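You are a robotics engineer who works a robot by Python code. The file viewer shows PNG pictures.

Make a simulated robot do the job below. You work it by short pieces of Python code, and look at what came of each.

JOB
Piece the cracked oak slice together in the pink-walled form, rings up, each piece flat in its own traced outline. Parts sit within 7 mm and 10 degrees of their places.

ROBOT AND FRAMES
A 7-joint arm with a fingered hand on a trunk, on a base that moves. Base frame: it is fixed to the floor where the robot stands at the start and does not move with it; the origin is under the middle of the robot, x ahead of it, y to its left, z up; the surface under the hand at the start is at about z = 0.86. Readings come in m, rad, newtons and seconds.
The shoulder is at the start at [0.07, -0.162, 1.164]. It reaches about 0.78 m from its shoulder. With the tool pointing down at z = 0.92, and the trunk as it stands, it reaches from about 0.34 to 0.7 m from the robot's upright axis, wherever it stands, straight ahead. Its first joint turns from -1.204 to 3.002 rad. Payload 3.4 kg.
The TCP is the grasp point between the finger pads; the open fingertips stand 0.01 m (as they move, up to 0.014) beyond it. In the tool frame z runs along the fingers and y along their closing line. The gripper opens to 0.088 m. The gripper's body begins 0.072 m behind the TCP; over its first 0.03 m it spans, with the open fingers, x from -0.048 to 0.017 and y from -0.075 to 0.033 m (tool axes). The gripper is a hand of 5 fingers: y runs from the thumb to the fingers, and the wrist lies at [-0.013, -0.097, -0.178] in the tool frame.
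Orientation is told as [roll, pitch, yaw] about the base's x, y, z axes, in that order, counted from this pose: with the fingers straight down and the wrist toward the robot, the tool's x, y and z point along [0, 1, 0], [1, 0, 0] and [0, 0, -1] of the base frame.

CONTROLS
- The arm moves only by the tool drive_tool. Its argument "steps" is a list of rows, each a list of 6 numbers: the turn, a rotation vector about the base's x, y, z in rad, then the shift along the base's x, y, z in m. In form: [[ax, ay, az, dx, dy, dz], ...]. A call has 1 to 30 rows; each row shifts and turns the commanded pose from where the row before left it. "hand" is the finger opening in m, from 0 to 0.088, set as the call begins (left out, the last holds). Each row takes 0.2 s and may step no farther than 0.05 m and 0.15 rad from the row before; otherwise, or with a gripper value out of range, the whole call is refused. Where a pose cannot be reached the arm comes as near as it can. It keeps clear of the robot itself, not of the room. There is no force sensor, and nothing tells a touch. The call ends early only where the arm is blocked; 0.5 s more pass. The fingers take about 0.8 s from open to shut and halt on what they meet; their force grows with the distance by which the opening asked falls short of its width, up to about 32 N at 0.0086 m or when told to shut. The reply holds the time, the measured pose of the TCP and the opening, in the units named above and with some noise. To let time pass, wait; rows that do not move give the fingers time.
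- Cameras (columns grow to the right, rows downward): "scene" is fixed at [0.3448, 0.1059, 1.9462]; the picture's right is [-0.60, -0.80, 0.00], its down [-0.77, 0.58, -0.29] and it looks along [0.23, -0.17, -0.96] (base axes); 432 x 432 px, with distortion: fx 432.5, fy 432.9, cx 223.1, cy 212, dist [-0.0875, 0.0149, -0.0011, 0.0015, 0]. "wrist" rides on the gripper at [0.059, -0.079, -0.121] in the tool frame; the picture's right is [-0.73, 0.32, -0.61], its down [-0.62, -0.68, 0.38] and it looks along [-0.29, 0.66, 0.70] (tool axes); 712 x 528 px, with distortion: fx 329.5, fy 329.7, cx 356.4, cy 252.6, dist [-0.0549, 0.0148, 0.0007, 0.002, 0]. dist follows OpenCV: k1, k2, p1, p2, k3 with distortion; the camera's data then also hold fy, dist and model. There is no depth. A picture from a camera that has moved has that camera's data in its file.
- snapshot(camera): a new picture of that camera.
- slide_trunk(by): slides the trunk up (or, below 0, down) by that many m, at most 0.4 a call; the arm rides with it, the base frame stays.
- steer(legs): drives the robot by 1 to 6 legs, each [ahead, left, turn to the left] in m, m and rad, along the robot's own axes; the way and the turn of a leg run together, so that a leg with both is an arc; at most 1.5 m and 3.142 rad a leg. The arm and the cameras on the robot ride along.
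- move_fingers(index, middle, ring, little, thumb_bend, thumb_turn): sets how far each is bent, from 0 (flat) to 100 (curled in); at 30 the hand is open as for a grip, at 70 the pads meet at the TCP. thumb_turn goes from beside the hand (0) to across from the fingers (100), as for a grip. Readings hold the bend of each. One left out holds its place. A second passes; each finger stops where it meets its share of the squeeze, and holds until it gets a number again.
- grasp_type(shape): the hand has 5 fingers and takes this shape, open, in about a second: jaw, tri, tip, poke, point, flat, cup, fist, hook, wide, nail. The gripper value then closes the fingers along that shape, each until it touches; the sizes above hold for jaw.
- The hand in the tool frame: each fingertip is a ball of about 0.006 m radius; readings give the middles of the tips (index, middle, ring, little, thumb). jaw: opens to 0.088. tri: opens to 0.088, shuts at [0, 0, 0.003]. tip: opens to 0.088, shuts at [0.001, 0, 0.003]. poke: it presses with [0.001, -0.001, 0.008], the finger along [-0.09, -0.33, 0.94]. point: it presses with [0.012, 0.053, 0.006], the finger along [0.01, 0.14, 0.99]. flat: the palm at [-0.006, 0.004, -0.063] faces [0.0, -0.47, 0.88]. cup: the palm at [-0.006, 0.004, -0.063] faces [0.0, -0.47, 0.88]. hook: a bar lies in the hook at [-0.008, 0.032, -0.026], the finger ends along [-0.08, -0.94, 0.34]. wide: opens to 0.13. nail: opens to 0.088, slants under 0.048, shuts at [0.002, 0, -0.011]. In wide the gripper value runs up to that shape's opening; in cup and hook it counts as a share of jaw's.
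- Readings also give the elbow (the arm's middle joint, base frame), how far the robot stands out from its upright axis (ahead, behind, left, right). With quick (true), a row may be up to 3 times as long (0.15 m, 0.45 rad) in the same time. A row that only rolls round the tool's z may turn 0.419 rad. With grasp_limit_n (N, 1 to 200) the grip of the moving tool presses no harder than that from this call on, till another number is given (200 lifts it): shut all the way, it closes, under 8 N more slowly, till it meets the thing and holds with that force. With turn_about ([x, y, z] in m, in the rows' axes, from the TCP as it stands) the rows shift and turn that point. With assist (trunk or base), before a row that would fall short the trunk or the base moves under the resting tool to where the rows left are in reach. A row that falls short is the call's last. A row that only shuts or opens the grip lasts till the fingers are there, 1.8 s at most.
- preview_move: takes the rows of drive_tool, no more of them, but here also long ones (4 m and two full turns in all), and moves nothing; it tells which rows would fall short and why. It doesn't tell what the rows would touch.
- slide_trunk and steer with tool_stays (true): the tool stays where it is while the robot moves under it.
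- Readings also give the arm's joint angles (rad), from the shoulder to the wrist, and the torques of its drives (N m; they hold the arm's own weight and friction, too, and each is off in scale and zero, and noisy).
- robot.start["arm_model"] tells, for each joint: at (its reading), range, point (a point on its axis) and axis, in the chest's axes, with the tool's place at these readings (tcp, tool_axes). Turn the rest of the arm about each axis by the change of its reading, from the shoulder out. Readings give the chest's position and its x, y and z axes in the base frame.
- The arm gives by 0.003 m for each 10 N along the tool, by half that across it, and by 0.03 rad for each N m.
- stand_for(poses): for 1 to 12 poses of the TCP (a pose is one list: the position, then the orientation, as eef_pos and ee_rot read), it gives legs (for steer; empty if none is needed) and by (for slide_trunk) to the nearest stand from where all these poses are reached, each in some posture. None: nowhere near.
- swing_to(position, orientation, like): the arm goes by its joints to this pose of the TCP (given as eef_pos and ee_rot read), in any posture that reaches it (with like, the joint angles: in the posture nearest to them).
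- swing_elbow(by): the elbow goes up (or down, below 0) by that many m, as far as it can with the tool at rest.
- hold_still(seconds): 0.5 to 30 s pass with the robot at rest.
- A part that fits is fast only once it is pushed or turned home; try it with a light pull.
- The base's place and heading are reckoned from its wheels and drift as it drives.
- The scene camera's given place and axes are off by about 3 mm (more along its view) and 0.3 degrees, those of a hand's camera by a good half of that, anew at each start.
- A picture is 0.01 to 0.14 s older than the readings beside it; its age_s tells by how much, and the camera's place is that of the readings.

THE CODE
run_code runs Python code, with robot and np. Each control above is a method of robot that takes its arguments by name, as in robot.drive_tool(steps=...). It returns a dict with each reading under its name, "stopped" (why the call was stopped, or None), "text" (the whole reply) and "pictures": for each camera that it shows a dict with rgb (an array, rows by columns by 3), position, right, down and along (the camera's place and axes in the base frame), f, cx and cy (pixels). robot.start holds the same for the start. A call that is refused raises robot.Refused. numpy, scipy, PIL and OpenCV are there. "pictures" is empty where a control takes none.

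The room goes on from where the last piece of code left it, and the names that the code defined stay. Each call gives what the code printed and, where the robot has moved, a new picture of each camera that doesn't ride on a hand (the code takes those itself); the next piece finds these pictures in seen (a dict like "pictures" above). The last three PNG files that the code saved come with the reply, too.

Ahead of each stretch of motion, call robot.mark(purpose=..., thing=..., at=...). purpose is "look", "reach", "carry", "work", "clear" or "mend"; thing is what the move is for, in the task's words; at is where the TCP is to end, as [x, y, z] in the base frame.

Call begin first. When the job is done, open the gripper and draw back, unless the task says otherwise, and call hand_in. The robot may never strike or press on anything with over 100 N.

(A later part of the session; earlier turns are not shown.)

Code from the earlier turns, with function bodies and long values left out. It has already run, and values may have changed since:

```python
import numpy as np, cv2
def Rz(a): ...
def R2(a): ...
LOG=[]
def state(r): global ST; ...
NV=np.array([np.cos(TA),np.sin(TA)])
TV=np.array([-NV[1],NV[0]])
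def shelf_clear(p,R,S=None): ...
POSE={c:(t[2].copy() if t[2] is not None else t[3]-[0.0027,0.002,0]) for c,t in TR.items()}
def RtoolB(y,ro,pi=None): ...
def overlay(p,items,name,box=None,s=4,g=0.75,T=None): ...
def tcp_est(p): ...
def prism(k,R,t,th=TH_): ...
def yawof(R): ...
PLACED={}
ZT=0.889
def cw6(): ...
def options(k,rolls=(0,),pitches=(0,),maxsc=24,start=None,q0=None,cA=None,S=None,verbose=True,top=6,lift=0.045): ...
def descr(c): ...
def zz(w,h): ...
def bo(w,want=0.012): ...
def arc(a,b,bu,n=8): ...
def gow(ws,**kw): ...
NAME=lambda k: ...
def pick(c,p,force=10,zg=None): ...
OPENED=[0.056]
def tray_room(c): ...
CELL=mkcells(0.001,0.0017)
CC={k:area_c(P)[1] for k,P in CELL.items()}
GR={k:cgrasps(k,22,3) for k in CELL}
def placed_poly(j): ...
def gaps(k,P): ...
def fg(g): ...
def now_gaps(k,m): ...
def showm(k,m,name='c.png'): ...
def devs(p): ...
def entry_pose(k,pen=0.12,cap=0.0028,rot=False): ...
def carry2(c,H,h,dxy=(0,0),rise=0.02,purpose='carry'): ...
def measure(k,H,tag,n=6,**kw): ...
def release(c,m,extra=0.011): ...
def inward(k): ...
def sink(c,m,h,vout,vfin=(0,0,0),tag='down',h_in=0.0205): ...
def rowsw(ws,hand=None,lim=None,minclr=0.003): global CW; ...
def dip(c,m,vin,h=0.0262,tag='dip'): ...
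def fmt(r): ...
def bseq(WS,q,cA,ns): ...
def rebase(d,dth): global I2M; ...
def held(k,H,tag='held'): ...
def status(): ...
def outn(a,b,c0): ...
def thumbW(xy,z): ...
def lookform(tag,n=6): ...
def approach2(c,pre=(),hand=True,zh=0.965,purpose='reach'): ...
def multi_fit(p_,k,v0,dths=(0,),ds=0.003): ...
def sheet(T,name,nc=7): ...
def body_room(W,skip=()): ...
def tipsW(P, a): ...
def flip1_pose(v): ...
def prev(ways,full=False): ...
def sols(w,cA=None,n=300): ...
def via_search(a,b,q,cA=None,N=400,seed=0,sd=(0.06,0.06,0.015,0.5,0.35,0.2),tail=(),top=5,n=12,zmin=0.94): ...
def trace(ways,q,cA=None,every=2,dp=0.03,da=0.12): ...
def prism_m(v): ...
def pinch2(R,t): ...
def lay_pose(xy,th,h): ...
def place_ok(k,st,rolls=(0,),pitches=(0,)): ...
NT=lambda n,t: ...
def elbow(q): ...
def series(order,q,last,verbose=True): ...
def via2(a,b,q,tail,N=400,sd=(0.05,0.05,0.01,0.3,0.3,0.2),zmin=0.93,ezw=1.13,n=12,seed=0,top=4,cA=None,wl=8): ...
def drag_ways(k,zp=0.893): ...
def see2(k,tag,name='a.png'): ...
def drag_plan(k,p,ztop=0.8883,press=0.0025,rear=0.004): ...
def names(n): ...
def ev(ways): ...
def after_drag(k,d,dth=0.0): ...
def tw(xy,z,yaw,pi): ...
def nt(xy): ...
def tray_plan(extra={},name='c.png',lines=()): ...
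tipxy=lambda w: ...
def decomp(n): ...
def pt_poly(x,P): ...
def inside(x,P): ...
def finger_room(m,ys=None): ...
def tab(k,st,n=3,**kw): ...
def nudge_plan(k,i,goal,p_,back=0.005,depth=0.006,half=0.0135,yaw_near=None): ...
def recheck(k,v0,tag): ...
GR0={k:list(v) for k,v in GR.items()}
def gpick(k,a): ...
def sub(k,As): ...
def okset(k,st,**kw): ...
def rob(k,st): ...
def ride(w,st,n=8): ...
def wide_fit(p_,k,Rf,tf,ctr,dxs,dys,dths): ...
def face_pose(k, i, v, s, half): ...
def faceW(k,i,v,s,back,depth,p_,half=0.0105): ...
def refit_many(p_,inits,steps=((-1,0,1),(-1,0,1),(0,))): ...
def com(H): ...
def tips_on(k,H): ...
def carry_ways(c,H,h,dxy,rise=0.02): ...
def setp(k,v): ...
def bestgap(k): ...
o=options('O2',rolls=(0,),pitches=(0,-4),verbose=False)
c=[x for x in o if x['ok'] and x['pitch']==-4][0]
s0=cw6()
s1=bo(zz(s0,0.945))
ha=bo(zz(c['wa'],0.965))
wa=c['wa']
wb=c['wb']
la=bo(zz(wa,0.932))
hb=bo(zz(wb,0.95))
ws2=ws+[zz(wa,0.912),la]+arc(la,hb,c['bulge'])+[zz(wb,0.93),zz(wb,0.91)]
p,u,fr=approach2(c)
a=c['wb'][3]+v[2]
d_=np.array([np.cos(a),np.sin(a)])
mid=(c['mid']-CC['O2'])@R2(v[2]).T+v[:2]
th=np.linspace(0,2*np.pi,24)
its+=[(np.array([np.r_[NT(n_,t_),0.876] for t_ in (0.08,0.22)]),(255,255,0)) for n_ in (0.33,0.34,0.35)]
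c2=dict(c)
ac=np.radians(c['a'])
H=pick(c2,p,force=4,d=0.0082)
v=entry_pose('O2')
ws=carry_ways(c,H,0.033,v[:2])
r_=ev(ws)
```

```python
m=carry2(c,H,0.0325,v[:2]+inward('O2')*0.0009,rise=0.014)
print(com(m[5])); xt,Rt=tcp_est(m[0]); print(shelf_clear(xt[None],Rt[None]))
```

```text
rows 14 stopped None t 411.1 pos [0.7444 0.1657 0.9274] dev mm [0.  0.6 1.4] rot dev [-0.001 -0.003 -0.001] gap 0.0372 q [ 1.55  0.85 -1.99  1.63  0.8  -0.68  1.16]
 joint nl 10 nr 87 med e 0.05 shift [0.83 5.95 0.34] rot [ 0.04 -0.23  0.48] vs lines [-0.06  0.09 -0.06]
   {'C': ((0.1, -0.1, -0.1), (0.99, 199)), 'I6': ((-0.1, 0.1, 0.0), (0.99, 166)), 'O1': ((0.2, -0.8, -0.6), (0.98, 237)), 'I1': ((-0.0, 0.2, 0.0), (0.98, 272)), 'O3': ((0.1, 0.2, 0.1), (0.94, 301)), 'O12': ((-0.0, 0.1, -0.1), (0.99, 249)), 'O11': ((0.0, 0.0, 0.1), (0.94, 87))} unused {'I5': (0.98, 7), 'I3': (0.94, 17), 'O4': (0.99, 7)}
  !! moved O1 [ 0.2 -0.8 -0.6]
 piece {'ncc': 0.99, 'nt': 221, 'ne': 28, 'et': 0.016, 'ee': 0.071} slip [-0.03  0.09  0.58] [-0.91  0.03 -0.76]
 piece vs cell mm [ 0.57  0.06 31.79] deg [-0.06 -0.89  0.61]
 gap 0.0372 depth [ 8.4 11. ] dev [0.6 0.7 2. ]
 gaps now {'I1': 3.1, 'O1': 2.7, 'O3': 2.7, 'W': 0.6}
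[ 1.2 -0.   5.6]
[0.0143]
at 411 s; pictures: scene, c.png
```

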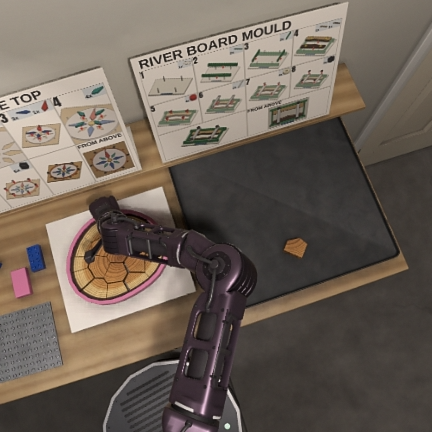

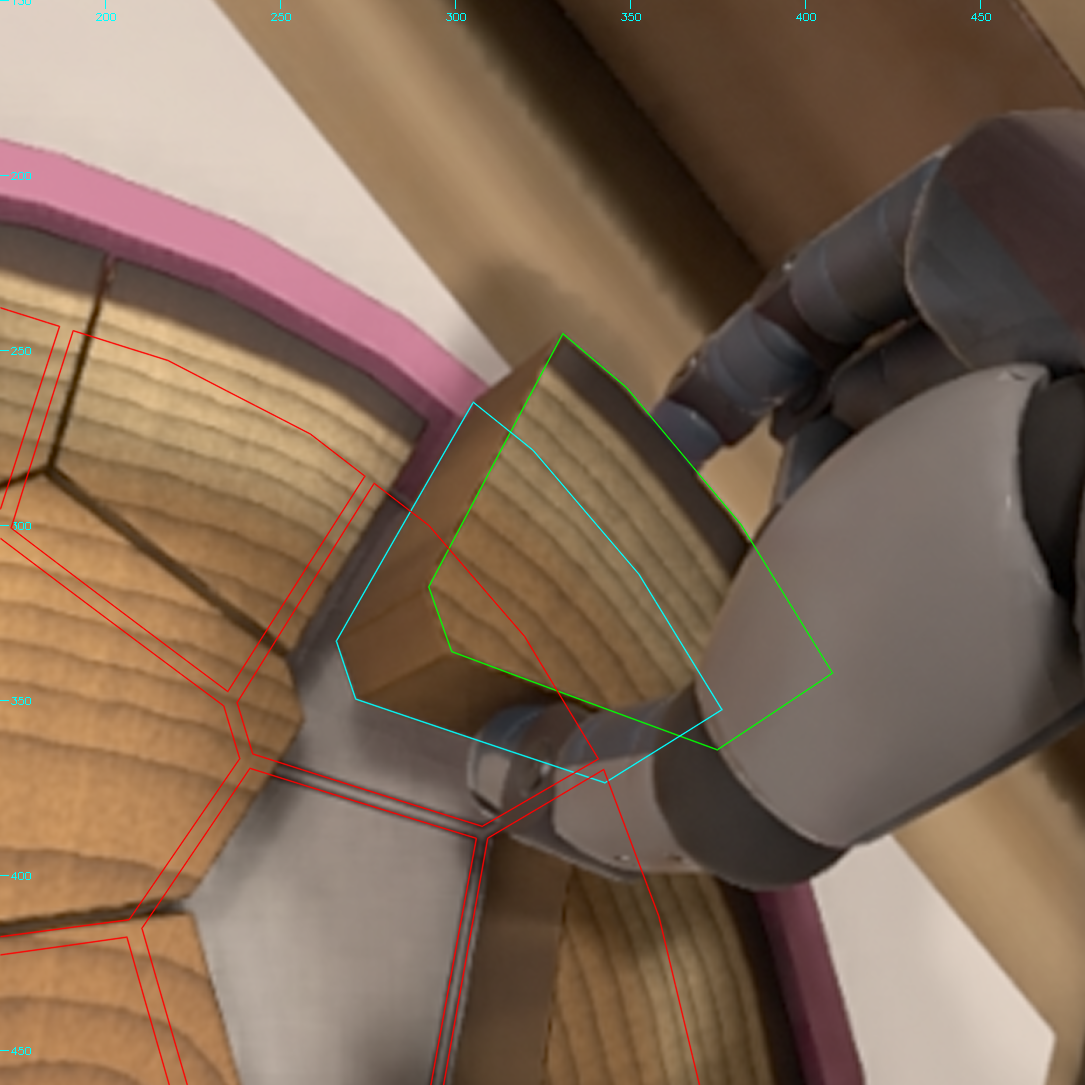

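```python
v=entry_pose('O2')
m=dip(c,m,v[:2]+inward('O2')*0.0005,h=0.0257)
finger_room(m,[0.032])
```

```text
entry O2 [-0.29  0.25  0.  ] {'I1': 2.1, 'O1': 2.4, 'O3': 2.1, 'W': 2.0}
 move mm [-1.4  0.3 -6.1] deg [-0.6  0.   0.9]
rows 3 stopped None t 412.9 pos [0.7407 0.1651 0.9223] dev mm [-2.2 -0.3  2.4] gap 0.0372 q [ 1.54  0.85 -1.99  1.63  0.8  -0.69  1.17]
 joint nl 2 nr 84 med e 0.06 shift [0.81 6.55 1.69] rot [-0.02 -0.14  0.39] vs lines [ 0.01  0.08 -0.08]
   {'C': ((0.1, -0.1, -0.0), (0.99, 212)), 'I6': ((-0.0, 0.1, -0.0), (0.99, 184)), 'I3': ((0.1, -0.1, -0.1), (0.97, 38)), 'O4': ((-0.1, -0.0, -0.1), (0.97, 37)), 'O1': ((0.0, -0.1, -0.2), (0.98, 237)), 'I1': ((-0.0, 0.1, 0.0), (0.98, 271)), 'O3': ((0.1, 0.1, 0.1), (0.94, 273)), 'O12': ((0.0, 0.0, -0.1), (0.99, 249)), 'O11': ((0.0, 0.0, 0.1), (0.93, 96))} unused {'I5': (0.99, 17)}
 piece {'ncc': 0.99, 'nt': 221, 'ne': 28, 'et': 0.016, 'ee': 0.056} slip [-0. -0.  0.] [ 0.   -0.09  0.06]
 piece vs cell mm [-2.91  0.11 26.51] deg [ 0.05  0.05 -0.45]
 gaps now {'I1': 0.3, 'O1': 2.5, 'O3': 0.0, 'W': 4.4}
 dev [-1.6  0.9  4.1] depth [ 8.4 11. ] [54.0, 98.0, 100.0, 100.0, 53.0, 100.0]
index 0 [763.6 157.3 919.1] O1 21.9 wall -4.9 | index 0.02 [768.5 156.9 939.3] O1 18.5 wall -13.3 | 
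thumb 0 [714.5 160.3 916.6] I1 14.6 wall 42.0 | thumb 0.02 [707.4 160.6 936.2] I1 11.6 wall 44.7 | 
index32 0 [772.2 156.8 919.4] O1 22.5 wall -13.2 | index32 0.02 [777.1 156.4 939.7] O1 20.4 wall -21.7 | 
thumb32 0 [708.4 160.5 916.5] I1 15.2 wall 47.4 | thumb32 0.02 [701.3 160.8 936.2] C 11.9 wall 50.1 |
at 413 s; pictures: scene, c.png
```

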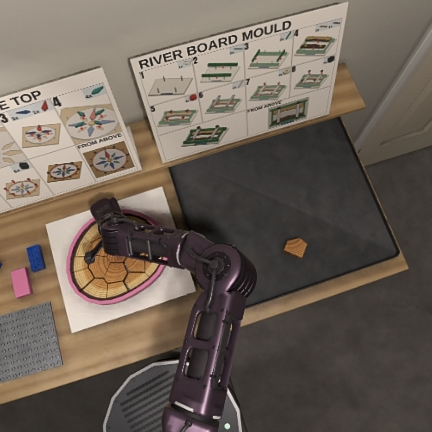

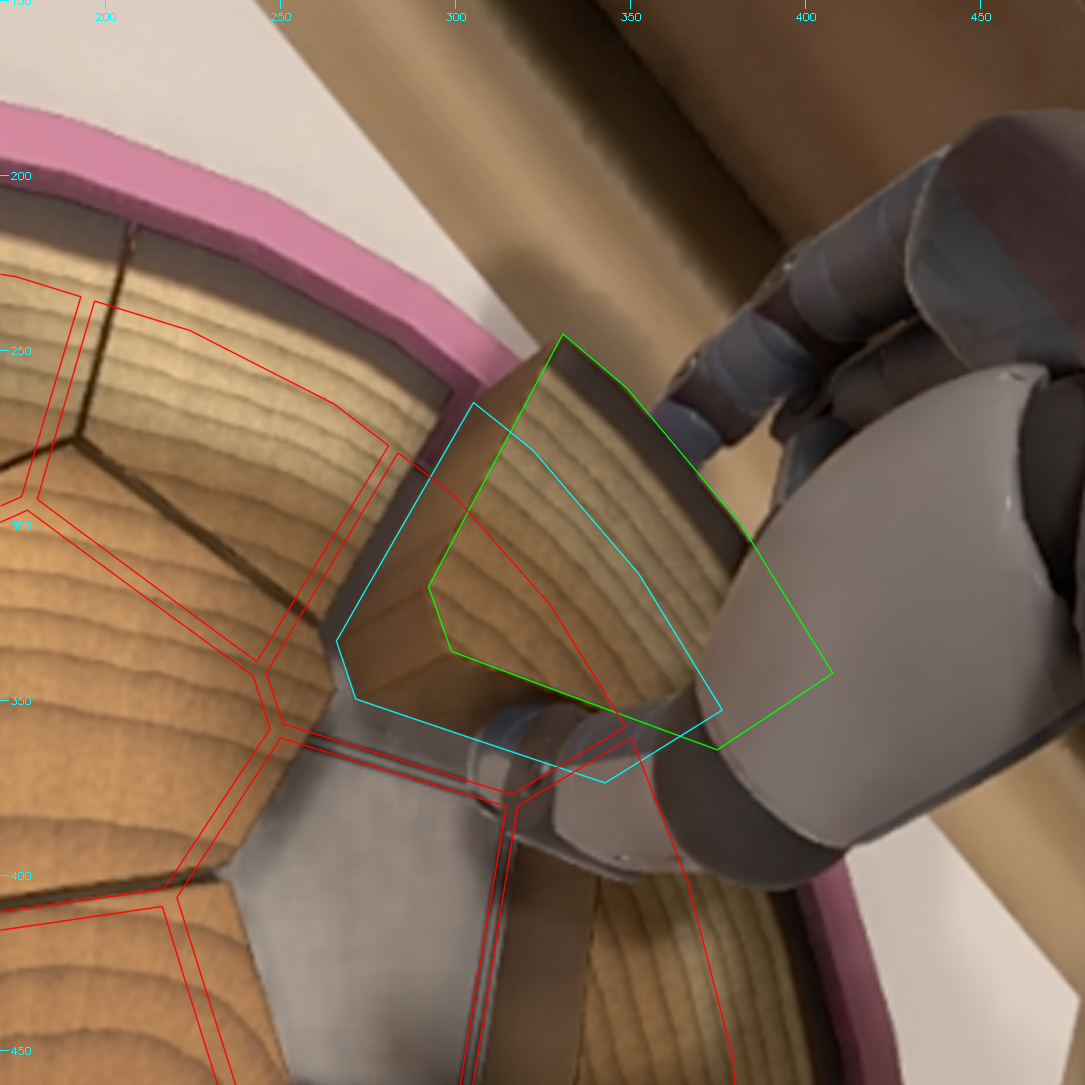

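```python
s0=cw6(); w1=s0+np.array([0.0003,0,-0.001,0,0,0]); w2_=s0+np.array([0.0021,0.0002,-0.0012,np.radians(0.4),0,0])
rowsw([w1,w2_])
m=measure('O2',m[5],'dip2O2',coarse=False); showm('O2',m); now_gaps('O2',m); print(devs(m[0]))
```

```text
rows 2 stopped None t 413.6 pos [0.744  0.1653 0.9219] dev mm [-1.  -0.3  3.2] gap 0.0372 q [ 1.53  0.84 -1.99  1.61  0.82 -0.68  1.15]
 joint nl 3 nr 81 med e 0.05 shift [0.05 5.3  1.05] rot [ 0.03 -0.22  0.41] vs lines [-0.05  0.06 -0.06]
   {'C': ((0.0, -0.0, -0.1), (0.99, 201)), 'I6': ((-0.0, 0.0, -0.0), (0.99, 169)), 'I3': ((0.1, -0.1, -0.0), (0.97, 24)), 'O1': ((0.0, -0.1, -0.1), (0.98, 237)), 'I1': ((-0.0, 0.1, 0.0), (0.98, 272)), 'O3': ((0.0, 0.1, 0.1), (0.94, 278)), 'O12': ((0.0, 0.0, -0.0), (0.99, 249)), 'O11': ((0.0, 0.0, 0.0), (0.94, 87))} unused {'I5': (0.99, 9), 'O4': (0.99, 15)}
 piece {'ncc': 0.99, 'nt': 221, 'ne': 28, 'et': 0.016, 'ee': 0.055} slip [ 0.02 -0.01 -0.02] [-0.01  0.02 -0.02]
 piece vs cell mm [-0.59 -0.23 24.7 ] deg [0.09 0.05 0.08]
 gaps now {'I1': 2.2, 'O1': 2.8, 'O3': 1.4, 'W': 2.1}
[-2.1 -0.9  2.9]
at 414 s; pictures: scene, c.png
```

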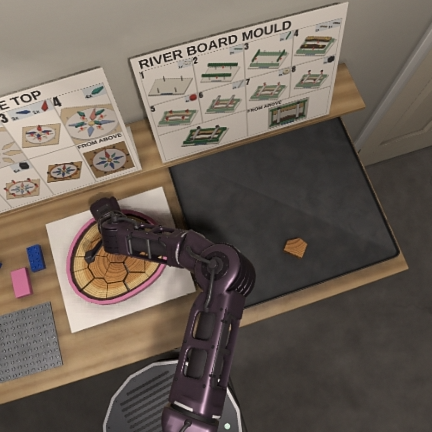

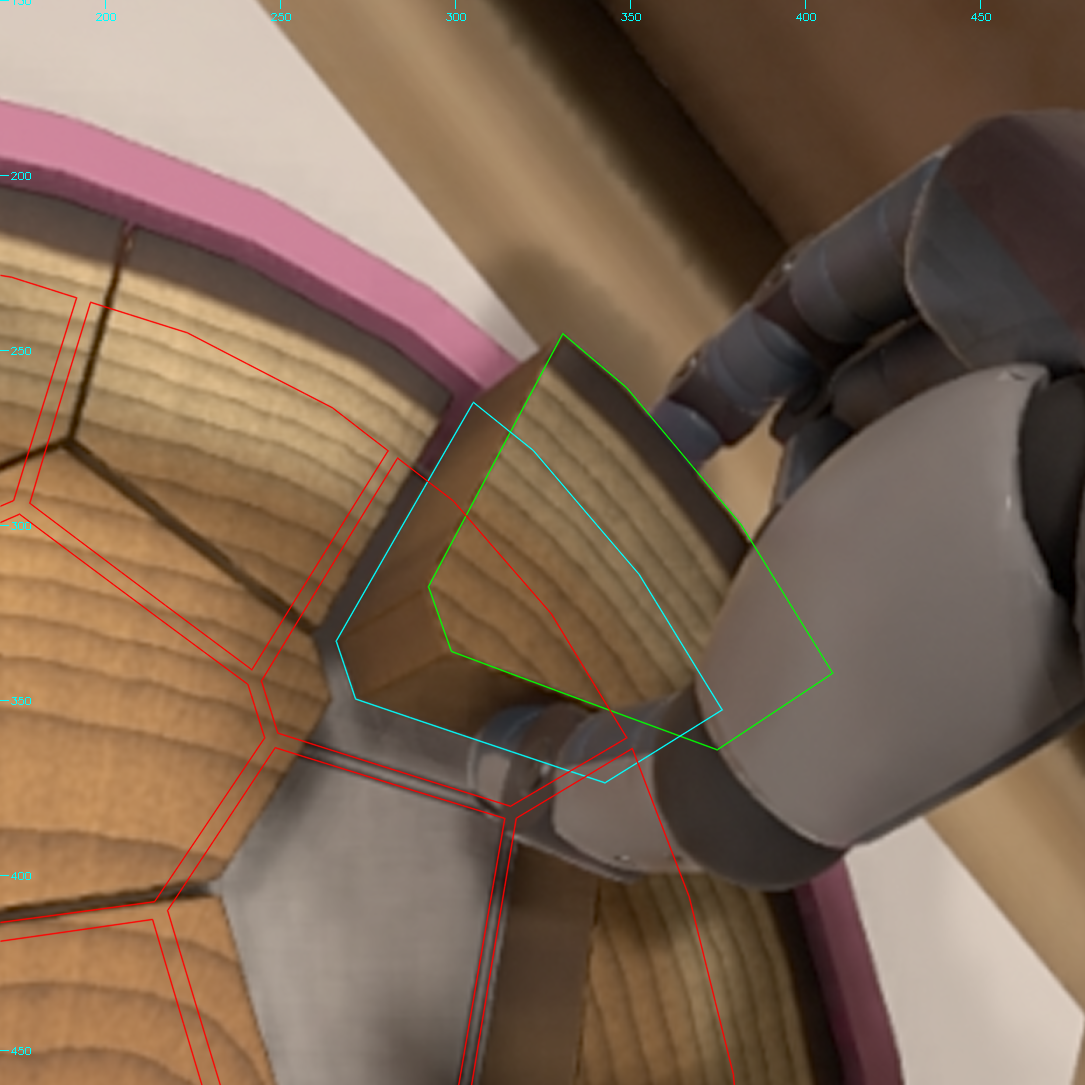

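```python
m=sink(c,m,0.0188,np.array([0.0003,0.0003,0]),np.array([0.0007,0.0002,0]))
finger_room(m,[0.031])
```

```text
move mm [0.9 0.5 0. ] [ 1.3  0.4 -5.9] deg [-0.1 -0.1 -0.1]
rows 4 stopped None t 414.7 pos [0.7453 0.1657 0.9156] dev mm [-1.  -0.4  2.8] gap 0.0372 q [ 1.52  0.83 -1.98  1.59  0.81 -0.67  1.16]
 joint nl 8 nr 83 med e 0.04 shift [-0.87  6.36  0.08] rot [ 0.01 -0.18  0.34] vs lines [ 0.02  0.09 -0.16]
   {'C': ((0.0, -0.0, -0.0), (0.99, 184)), 'I6': ((-0.0, 0.0, -0.0), (0.99, 165)), 'O1': ((0.0, -0.2, -0.1), (0.99, 226)), 'I1': ((-0.0, 0.1, 0.0), (0.98, 272)), 'O3': ((0.1, 0.1, 0.1), (0.95, 288)), 'O12': ((0.0, 0.0, -0.0), (0.99, 249)), 'O11': ((-0.0, 0.0, 0.0), (0.94, 77))} unused {'I5': (0.98, 1), 'I3': (0.92, 7), 'O4': (1.0, 1)}
 piece {'ncc': 0.99, 'nt': 222, 'ne': 28, 'et': 0.017, 'ee': 0.048} slip [ 0.02 -0.02 -0.02] [ 0.01  0.   -0.02]
 piece vs cell mm [ 1.37  1.2  19.46] deg [0.15 0.12 0.11]
 gaps now {'I1': 2.7, 'O1': 1.3, 'O3': 3.7, 'W': 0.5}
 dev [-2.4  1.1  2.5] depth [ 8.5 11. ] [54.0, 98.0, 100.0, 100.0, 53.0, 100.0]
index 0 [768.9 158.5 912.9] O1 20.4 wall -9.6 | index 0.02 [773.9 158.1 933.2] O1 17.8 wall -18.1 | 
thumb 0 [719.8 161.1 910.5] I1 13.8 wall 37.7 | thumb 0.02 [712.8 161.3 930.1] I1 10.4 wall 40.3 | 
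index31 0 [776.5 158.1 913.2] O1 22.0 wall -17.0 | index31 0.02 [781.5 157.7 933.5] O1 20.6 wall -25.4 | 
thumb31 0 [714.7 161.1 910.5] I1 13.9 wall 42.2 | thumb31 0.02 [707.6 161.3 930.2] I1 10.9 wall 44.8 |
at 415 s; pictures: scene, c.png
```

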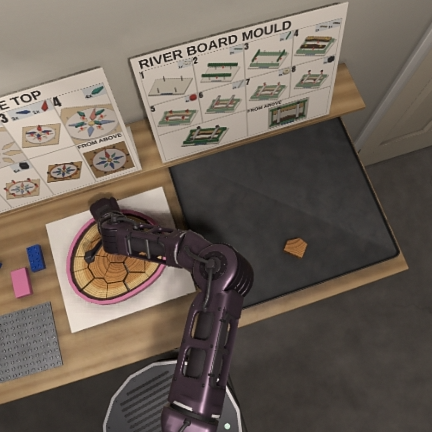

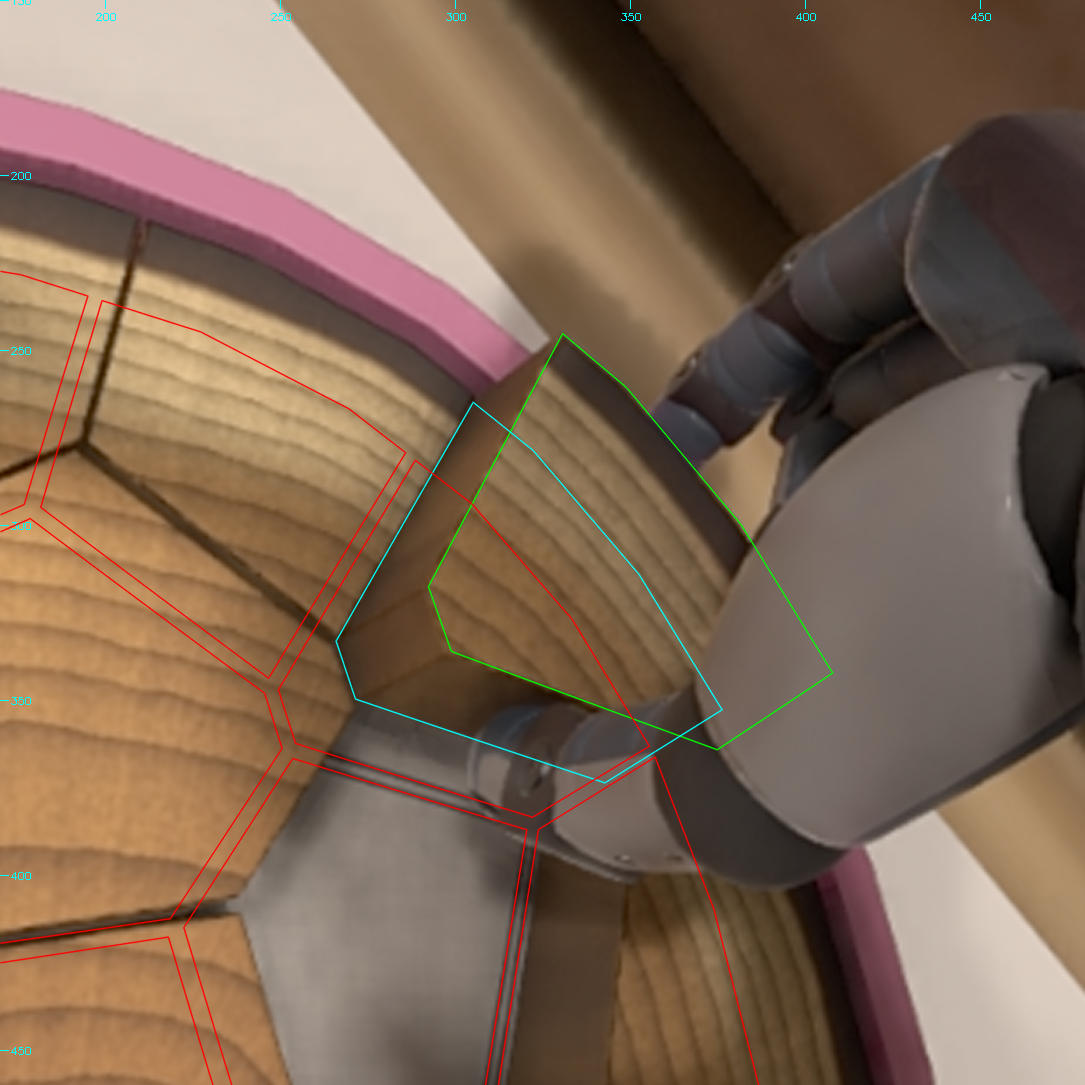

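```python
p=release(c,m,extra=0.008)
print(bestgap('I2'))
```

```text
grip t 416.1 None gap 0.0482 index [-0.0004  0.0302  0.003 ] thumb [-0.0003 -0.0315  0.0032] bend [48.0, 93.0, 97.0, 98.0, 48.0, 100.0] pos [0.7452, 0.1655, 0.9158]
 joint nl 0 nr 104 med e 0.06 shift [-0.92  6.38  0.1 ] rot [ 0.01 -0.14  0.4 ] vs lines [ 0.33 -0.08 -0.26]
   {'C': ((-0.0, -0.1, -0.0), (0.99, 185)), 'I6': ((-0.0, -0.0, -0.0), (0.99, 163)), 'O1': ((0.1, 0.4, -0.1), (0.99, 237)), 'I1': ((-0.0, -0.0, 0.0), (0.98, 272)), 'O3': ((0.0, -0.0, 0.0), (0.94, 276)), 'O12': ((0.0, -0.1, -0.1), (0.99, 249)), 'O11': ((0.0, -0.0, 0.0), (0.94, 77))} unused {'I5': (0.98, 1), 'I3': (0.92, 8), 'O4': (0.99, 4)}
 flat fit {'ncc': 0.99, 'nt': 254, 'ne': 23, 'et': 0.025, 'ee': 0.103}
 piece vs cell mm [-0.97  1.67 -0.1 ] deg [0.02 0.04 2.89]
 free fit {'ncc': 0.99, 'nt': 254, 'ne': 24, 'et': 0.015, 'ee': 0.053}
 piece vs cell mm [-0.64  1.49 -0.61] deg [ 0.1  -0.06  3.01]
 lies at [-0.97  1.67] deg 2.89 {'I1': 0.5, 'O1': 0.2, 'O3': 2.7, 'W': 1.9}
(array([-0.5, -0.7,  1.8]), {'C': 1.7, 'I1': 2.9, 'I3': 1.5, 'O2': 1.6, 'O3': 1.7})
at 416 s; pictures: scene, d.png
```

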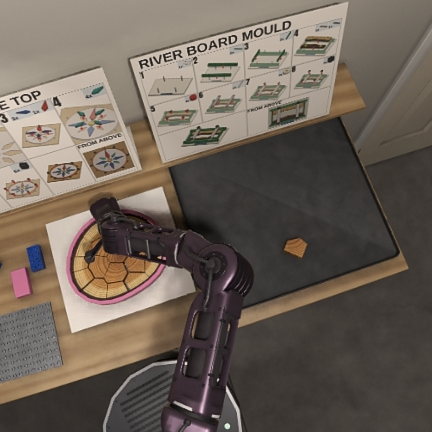

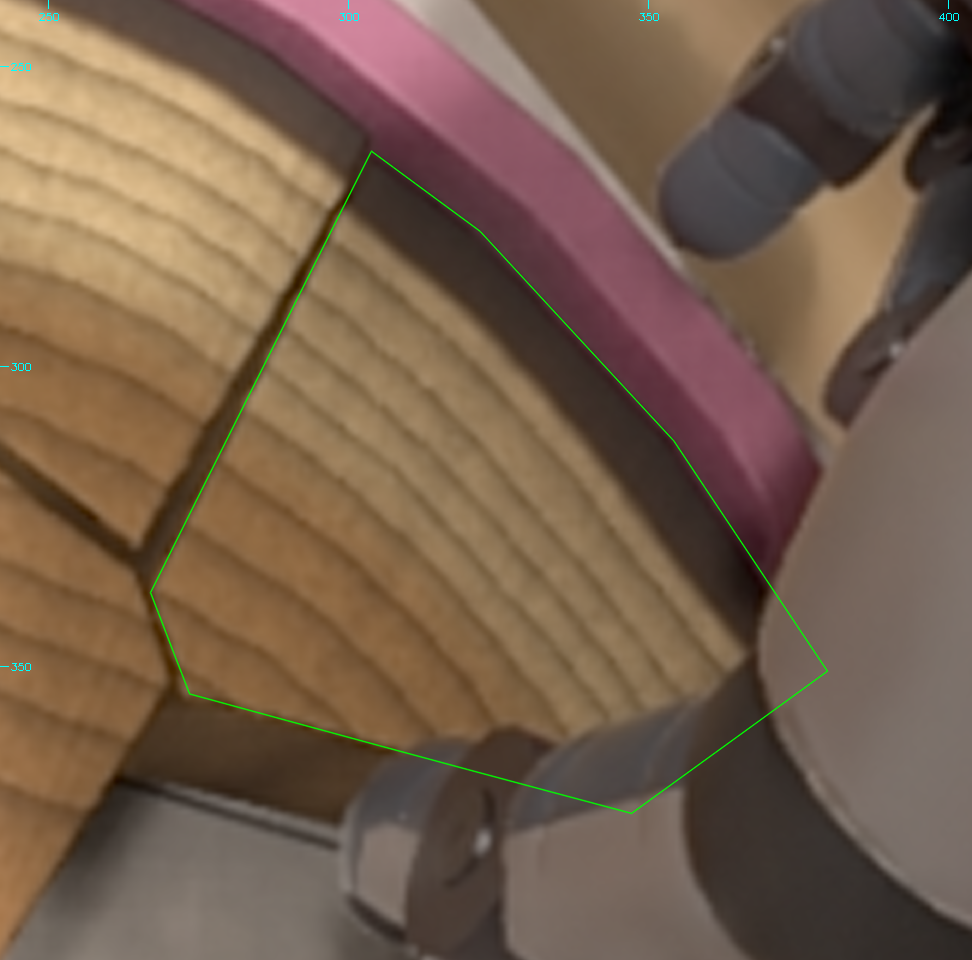

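```python
keep=PLACED['O2']; vO2=np.r_[keep[1][:2]-CC['O2'],yawof(keep[0])]
for vv in [(0.0009,0.0012,0),(0.0012,0.001,0)]:
    setp('O2',vv); print(vv,fg(gaps('O2',placed_poly('O2'))),bestgap('I2'))
PLACED['O2']=keep
print(entry_pose('I2'))
YN=np.radians(-75); ie=2; Lf=np.linalg.norm(CELL['O2'][2]-CELL['O2'][3]); vG=np.array([0.001,0.0012,0])
sF=Lf/2
wh=faceW('O2',ie,vO2,sF,0.004,-0.017,p); wd=faceW('O2',ie,vO2,sF,0.004,0.005,p); we=faceW('O2',ie,vG,sF,0,0.005,p)
for v_,back in [(vO2,0.004),(vG,0)]:
    x,e,n=face_pose('O2',ie,v_,sF,0.0105); x=x+n*back
    for sg in (1,-1):
        q=x+sg*0.0105*e; dd={j:-inside(q,placed_poly(j))-0.0064 for j in PLACED if j!='O2'}; j=min(dd,key=dd.get); print(q.round(4),j,round(dd[j]*1e3,1))
s0=cw6(); u1=s0+np.array([-0.006,0,0.012,0,0,0]); mid=(u1+wh)/2; mid[2]=0.93; mid=bo(mid,0.018)
ways=[u1,mid,wh]
r_=ev(ways+[wd,we]); print(np.degrees(wh[3]),fmt(r_),r_[0],prev(ways+[wd,we]))
```

```text
(0.0009, 0.0012, 0) {'I1': 2.4, 'O1': 1.6, 'O3': 3.3, 'W': 0.9} (array([ 0.6, -0.1,  0. ]), {'C': 2.6, 'I1': 2.7, 'I3': 2.6, 'O2': 2.6, 'O3': 2.7})
(0.0012, 0.001, 0) {'I1': 2.8, 'O1': 1.7, 'O3': 3.4, 'W': 0.6} (array([ 0.7, -0.1,  0.1]), {'C': 2.6, 'I1': 2.7, 'I3': 2.7, 'O2': 2.7, 'O3': 2.7})
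 entry I2 [-0.76 -0.4   0.  ] {'C': 1.8, 'I1': 3.2, 'I3': 1.2, 'O2': 1.1, 'O3': 2.6}
[-0.0008 -0.0004  0.    ]
[0.715  0.1479] O3 5.0
[0.7097 0.1682] I1 7.4
[0.7202 0.1497] O3 5.7
[0.7159 0.1702] I1 4.7
-74.84821348938222 e  0 c 19 m0.05 tr 2.0 ez1.20 [ 1.6216  0.4401 -2.2393  1.4039  1.1935 -1.3514  2.3492] None
at 416 s; pictures: scene
```

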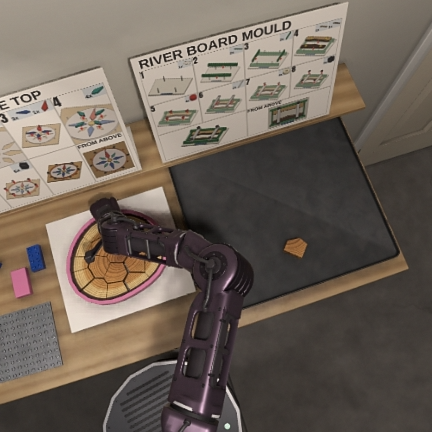

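```python
sF=Lf/2+0.001
wh=faceW('O2',ie,vO2,sF,0.004,-0.017,p)
robot.mark(purpose='mend',thing=NAME('O2'),at=[float(x) for x in we[:3]])
gow([u1,mid,wh],hand=0.006,v0=0.008,v_end=0.005)
OPENED[0]=0.006
p=lookform('nudgeO2a')
print(ST['fingertips'][0],ST['fingertips'][4],ST['bend'],devs(p))
print(PLACED['O2'][1][:2]-CC['O2'],np.degrees(yawof(PLACED['O2'][0])))
```

```text
rows 14 stopped None t 419.4 pos [0.7136 0.1634 0.9218] dev mm [ 0.  -0.3  2.6] rot dev [-0.003 -0.005 -0.007] gap 0.0056 q [ 1.64  0.52 -2.15  1.51  1.13 -1.43  2.31]
 joint nl 0 nr 145 med e 0.15 shift [1.4  6.78 0.45] rot [ 0.02 -0.13  0.46] vs lines [-0.07  0.34  0.2 ]
   {'I5': ((-0.1, 0.2, -0.0), (0.98, 51)), 'C': ((-0.1, 0.1, 0.1), (0.99, 248)), 'I4': ((0.1, -0.1, 0.0), (0.99, 233)), 'I6': ((-0.1, -0.0, -0.1), (0.99, 63)), 'I3': ((0.1, -0.0, 0.0), (0.99, 169)), 'O5': ((-0.1, 0.1, 0.0), (0.97, 121)), 'O6': ((-0.0, -0.0, 0.2), (0.95, 293)), 'O1': ((-0.0, 0.2, -0.0), (0.99, 237)), 'I1': ((-0.1, -0.0, -0.0), (0.98, 272)), 'O3': ((-0.1, -0.2, -0.1), (0.96, 144)), 'O7': ((-0.1, 0.1, -0.0), (0.97, 49)), 'O12': ((-0.1, -0.1, -0.0), (0.99, 214)), 'O2': ((-0.1, -0.0, 0.1), (0.98, 273))} unused {}
[0.0011, 0.0093, 0.0041] [0.0, -0.0102, 0.0028] [66.0, 93.0, 96.0, 96.0, 67.0, 100.0] [-1.   2.3  3.3]
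[-0.001   0.0017] 2.936259325521628
at 419 s; pictures: scene, c.png
```

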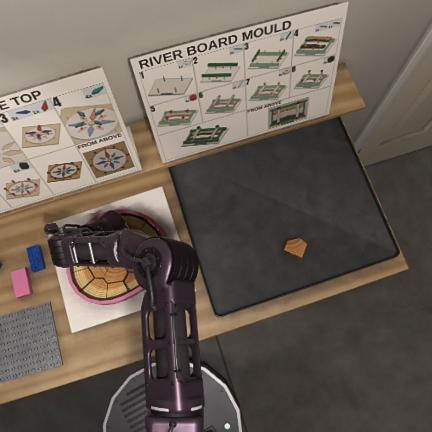

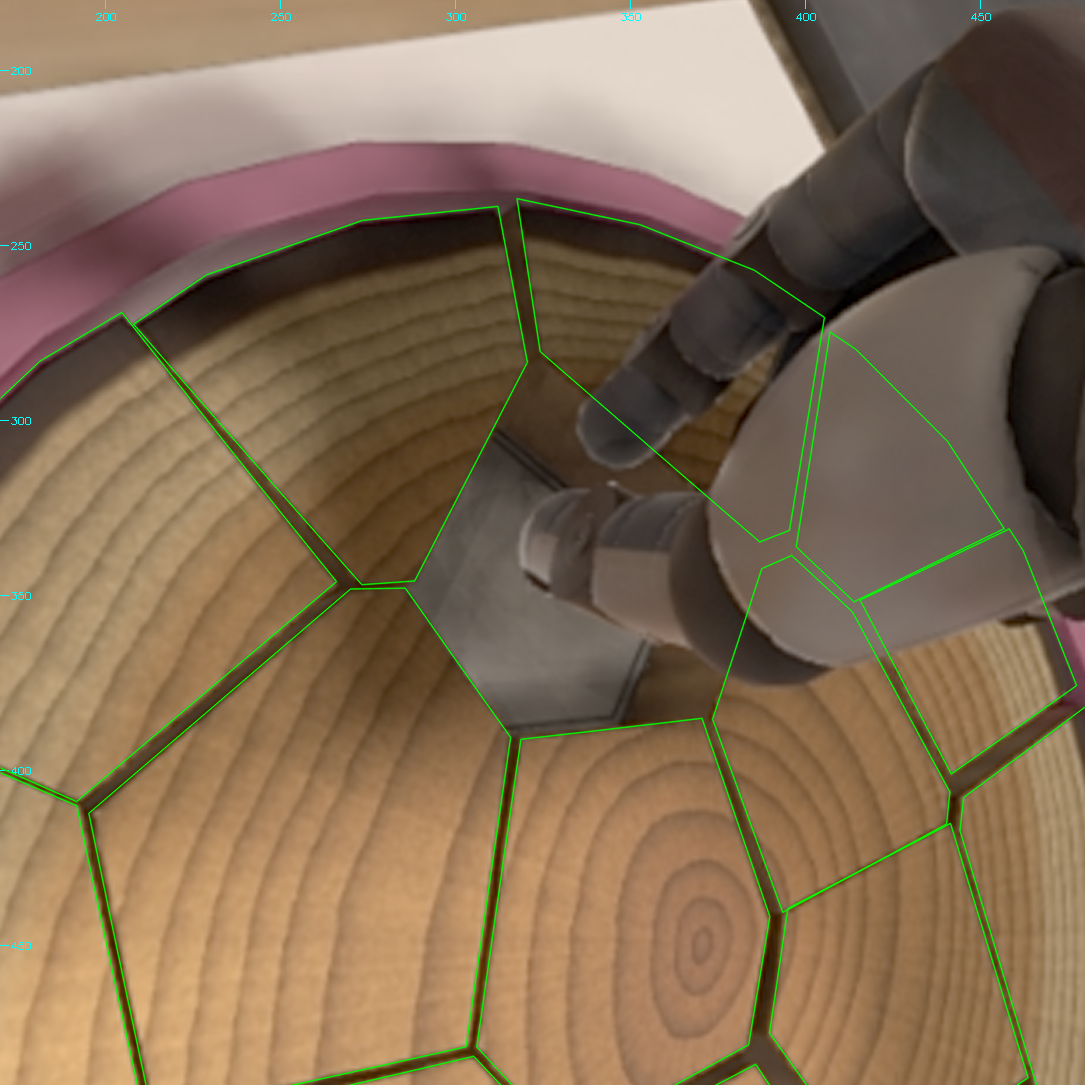

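```python
vO2=np.r_[PLACED['O2'][1][:2]-CC['O2'],yawof(PLACED['O2'][0])]
vG=np.array([0.0012,0.0012,np.radians(-1.0)])
wd=faceW('O2',ie,vO2,sF,0.004,0.0045,p); wt=faceW('O2',ie,vO2,sF,0.0,0.0045,p); we=faceW('O2',ie,vG,sF,0,0.0045,p)
wd[3]=wt[3]=(wt[3]+we[3])/2
s0=cw6(); print(((wd-s0)[:3]*1e3).round(1),((we-wt)[:3]*1e3).round(1))
rowsw([zz(wd,s0[2]-0.005),zz(wd,s0[2]-0.014),wd,(wd+wt)/2+(wt-wd)*0.1,wt+(we-wt)*0.2,wt+(we-wt)*0.6,we])
p=recheck('O2',np.r_[CC['O2']+[0.0005,0.0013],0.01],'nudgedO2')
print(bestgap('I2'),devs(p))
```

```text
[  1.1  -0.5 -21.3] [2.  1.4 0. ]
rows 7 stopped None t 421.2 pos [0.7192 0.1659 0.9009] dev mm [-1.3  0.2  3. ] gap 0.0055 q [ 1.57  0.47 -2.14  1.4   1.14 -1.42  2.33]
 joint nl 0 nr 119 med e 0.15 shift [1.24 6.09 1.71] rot [ 0.13 -0.05  0.33] vs lines [0.   0.39 0.26]
   {'I5': ((-0.0, 0.3, 0.0), (0.98, 30)), 'C': ((-0.0, 0.1, 0.0), (0.99, 248)), 'I4': ((0.1, -0.1, 0.0), (0.99, 233)), 'I3': ((0.1, -0.0, -0.0), (0.99, 204)), 'O5': ((0.0, 0.0, 0.0), (0.92, 53)), 'O6': ((-0.0, 0.0, 0.2), (0.95, 220)), 'O1': ((0.0, 0.0, -0.0), (0.99, 237)), 'I1': ((-0.0, 0.0, 0.0), (0.96, 273)), 'O3': ((-0.0, -0.1, -0.1), (0.95, 59)), 'O7': ((-0.1, 0.1, -0.0), (0.97, 54)), 'O12': ((-0.0, -0.0, -0.0), (0.99, 152))} unused {'I6': (0.99, 19), 'O4': (0.38, 4)}
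 flat fit {'ncc': 0.98, 'nt': 274, 'ne': 39, 'et': 0.029, 'ee': 0.132}
 piece vs cell mm [ 1.46  2.08 -0.1 ] deg [0.01 0.   0.02]
 free fit {'ncc': 0.98, 'nt': 274, 'ne': 38, 'et': 0.025, 'ee': 0.074}
 piece vs cell mm [ 1.43  1.85 -0.43] deg [0.1  0.16 0.04]
 lies at [1.46 2.08] deg 0.02 {'I1': 2.3, 'O1': 0.8, 'O3': 4.5, 'W': 0.4}
(array([ 0.8, -0.2,  0.1]), {'C': 2.9, 'I1': 2.7, 'I3': 2.7, 'O2': 3.0, 'O3': 2.7}) [-1.2  0.9  3.6]
at 421 s; pictures: scene, d.png
```

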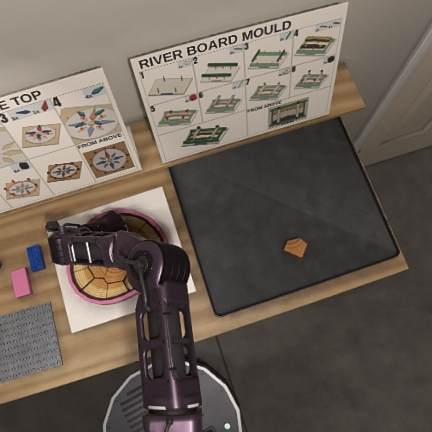

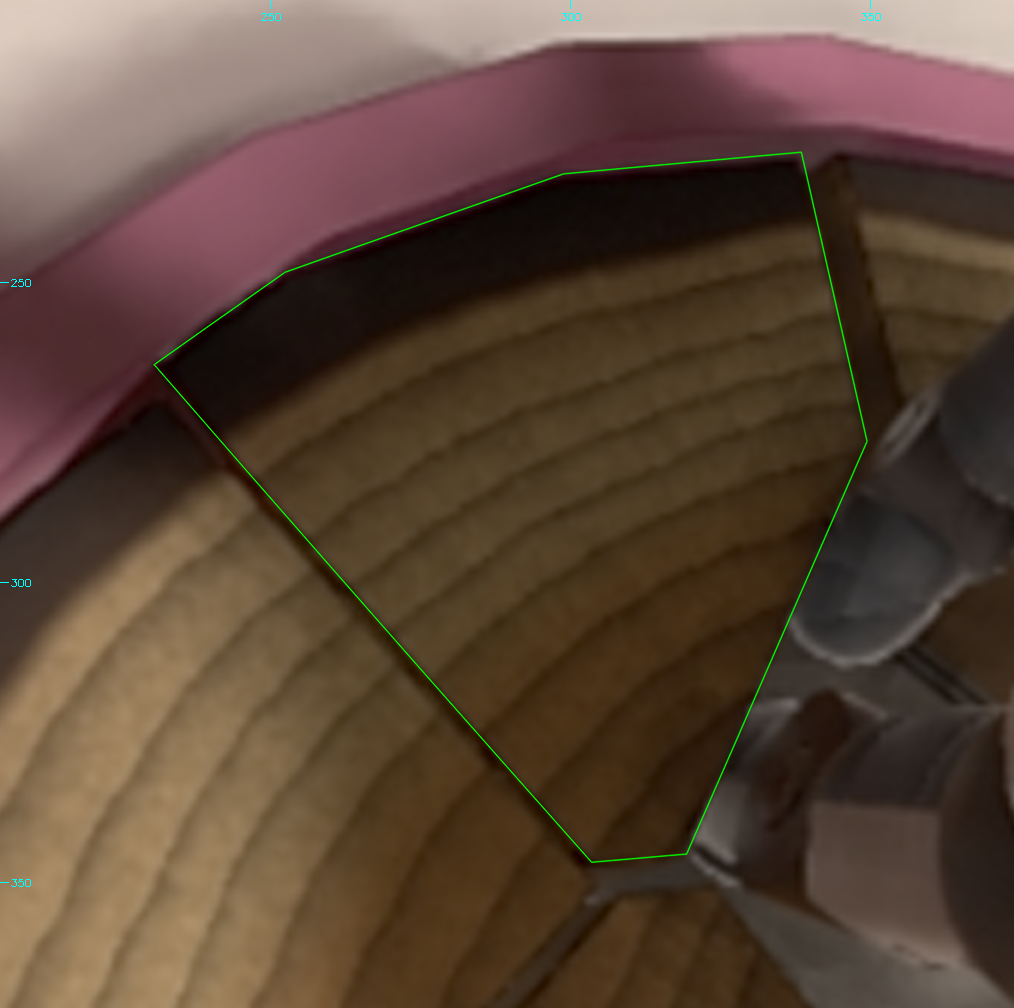

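```python
x_,e_,n_=face_pose('O2',ie,vG,sF,0.01)
s0=cw6(); b0=s0+np.r_[n_*0.003,0.002,0,0,0]; b1=zz(b0,s0[2]+0.026)
GR['I2']=sub('I2',[90]); o=options('I2',start=b1,rolls=(-8,-6),pitches=(0,),verbose=False); GR['I2']=GR0['I2']
for c_ in o: descr(c_)
c=[x for x in o if x['ok'] and x['roll']==-8][0]
s1=bo(zz(b1,0.945)); ha=bo(zz(c['wa'],0.965)); wa=c['wa']; wb=c['wb']; la=bo(zz(wa,0.932)); hb=bo(zz(wb,0.95))
ws=[b0,b1,s1]+arc(s1,ha,c['bulge'])+[zz(wa,0.91),wa]
r_=ev(ws); print(fmt(r_),prev(ws)); assert r_[1]<0.002
r_=ev(ws+[zz(wa,0.912),la]+arc(la,hb,c['bulge'])+[zz(wb,0.93),zz(wb,0.91)]); print(fmt(r_),r_[0]); assert r_[1]<0.002 and r_[2]>0.012
robot.mark(purpose='clear',thing=NAME('O2'),at=[float(x) for x in b1[:3]])
gow([b0,b1],v0=0.004,blend=0.003,v_end=0.012,acc=0.008)
p,u,fr=approach2(c)
print(tray_room(c),devs(p),ST['finger_gap'])
```

```text
I2  ok  pick  -72 place   90 ro  -6 pi   0 bu 1 dev 11 sc 13 s -3 w 43 drop 1 clr  19 mar 0.05 trav  8.1 err   0   0 cost 30.2 ['I1', 'O3']
I2  ok  pick  -72 place   90 ro  -6 pi   0 bu 0 dev 11 sc 13 s -3 w 43 drop 1 clr  19 mar 0.05 trav  8.3 err   1   0 cost 30.4 ['I1', 'O3']
I2  ok  pick  -72 place   90 ro  -8 pi   0 bu 1 dev 11 sc 13 s -3 w 43 drop 1 clr  25 mar 0.05 trav  8.1 err   0   0 cost 30.8 ['I1', 'O3']
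I2  BAD pick  -72 place   90 ro  -8 pi   0 bu 0 dev 11 sc 13 s -3 w 43 drop 1 clr  25 mar 0.05 trav  8.3 err  28   0 cost 159.1 ['I1', 'O3']
e  0 c 42 m0.05 tr 3.3 ez1.17 None
e  0 c 29 m0.05 tr 8.0 ez1.17 [ 1.4405  0.7647 -1.9049  1.0463  2.4391 -1.0562 -1.8249]
rows 3 stopped None t 422.2 pos [0.7173 0.1667 0.927 ] dev mm [-0.3  1.6  3.1] rot dev [ 0.002 -0.002  0.   ] gap 0.0055 q [ 1.69  0.45 -2.25  1.46  1.24 -1.38  2.36]
rows 15 stopped None t 426.3 pos [ 0.4117 -0.1789  0.9684] dev mm [-2.  -0.2  3.4] rot dev [-0.002 -0.008 -0.004] gap 0.0598 q [ 1.8   1.83 -2.01  1.8   0.79 -1.24  1.25]
 prism [-0.11 -0.14] deg -0.13 grow -0.19 fit 0.84 0.15
seen I2 [ 0.4144 -0.1752 -2.8319] moved mm [-2.2 -0. ] deg 0.1 fit 0.86 0.19 free z 0.8875 bark 0.0
Traceback (most recent call last):
  File "code303", line 13, in <module>
    print(tray_room(c),devs(p),ST['finger_gap'])
          ~~~~~~~~~^^^
  File "code50", line 4, in tray_room
    return min((segd(place(j,POSE[j]),m+s*d*(c['w']/2+0.016))-0.009,j) for j in POSE if j!=k and j not in PLACED for s in(1,-1))
ValueError: min() iterable argument is empty
at 426 s; pictures: scene, a.png
```

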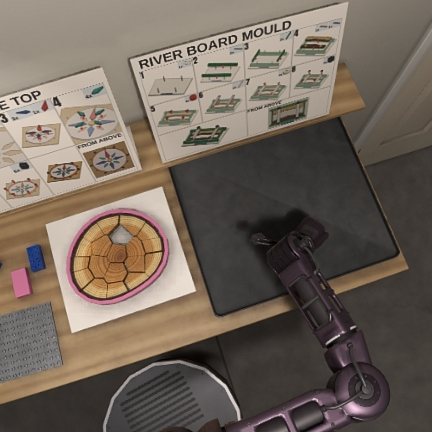

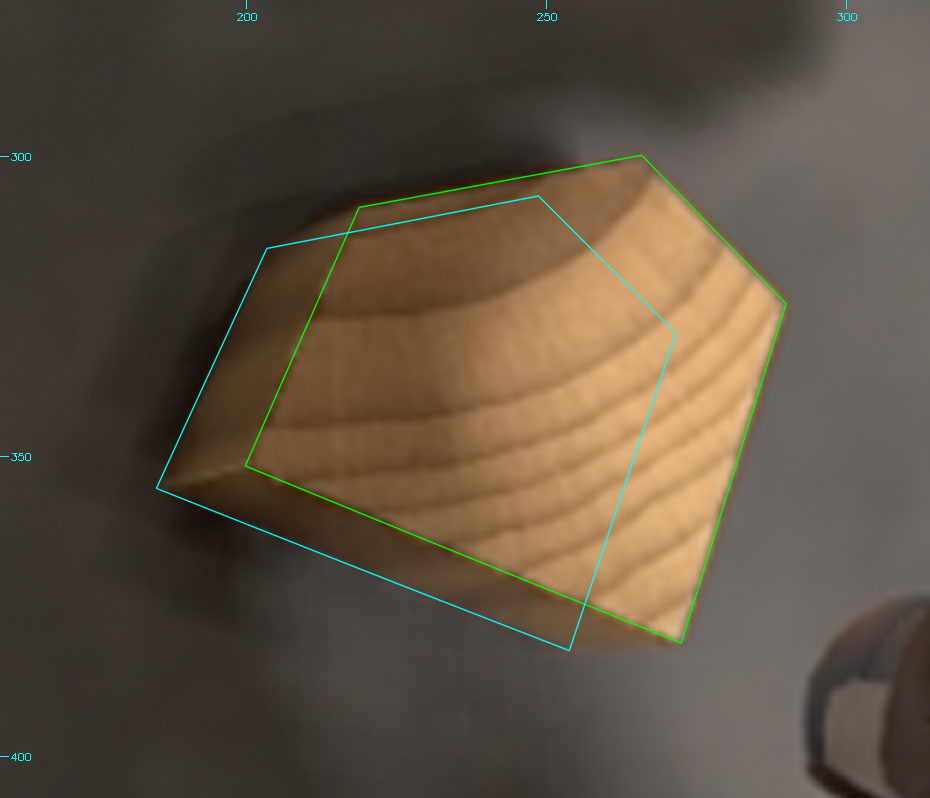

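```python
print(devs(p))
H=pick(c,p,force=4,d=0.0088)
print(com(H),c['w']); tips_on('I2',H)
v=entry_pose('I2')
ws=carry_ways(c,H,0.031,v[:2]); r_=ev(ws); print(fmt(r_),prev(ws),np.degrees(ws[-1][3:]))
```

```text
[-3.4  0.   3.5]
rows 5 stopped None t 427.7 pos [ 0.4132 -0.1778  0.8844] dev mm [-0.8  0.9  3.6] rot dev [-0.002 -0.008 -0.006] gap 0.0598 q [ 1.68  1.7  -2.26  1.67  0.69 -0.98  1.55]
grip t 429.5 None gap 0.0393 index [0.0002 0.0226 0.0031] thumb [ 0.0002 -0.0292  0.0025] bend [54.0, 97.0, 98.0, 99.0, 51.0, 100.0] pos [0.4135, -0.1777, 0.8845]
 held {'ncc': 0.96, 'nt': 226, 'ne': 45, 'et': 0.045, 'ee': 0.157, 'sd': array([4.56, 6.85, 2.15, 0.1 , 0.2 , 0.23])} moved mm [ 1.5  4.4 -0. ] deg -0.3 tilt [ 0.36 -0.71] depth mm [7.3 7.6]
[ 5.9 -5.   6.5] 0.04369128552676793
index [ 5.2 27.5 -7.3] edge 1 at 14.3 of 24.1, dist 3.4
thumb [  5.2 -24.3  -7.6] edge 4 at 26.0 of 49.0, dist 5.2
 entry I2 [ 0.85 -0.09  0.01] {'C': 2.9, 'I1': 2.7, 'I3': 2.7, 'O2': 3.0, 'O3': 2.7}
e  0 c 29 m0.27 tr 4.5 ez1.19 None [90.3646 -7.5269 -1.0403]
at 429 s; pictures: scene, b.png
```

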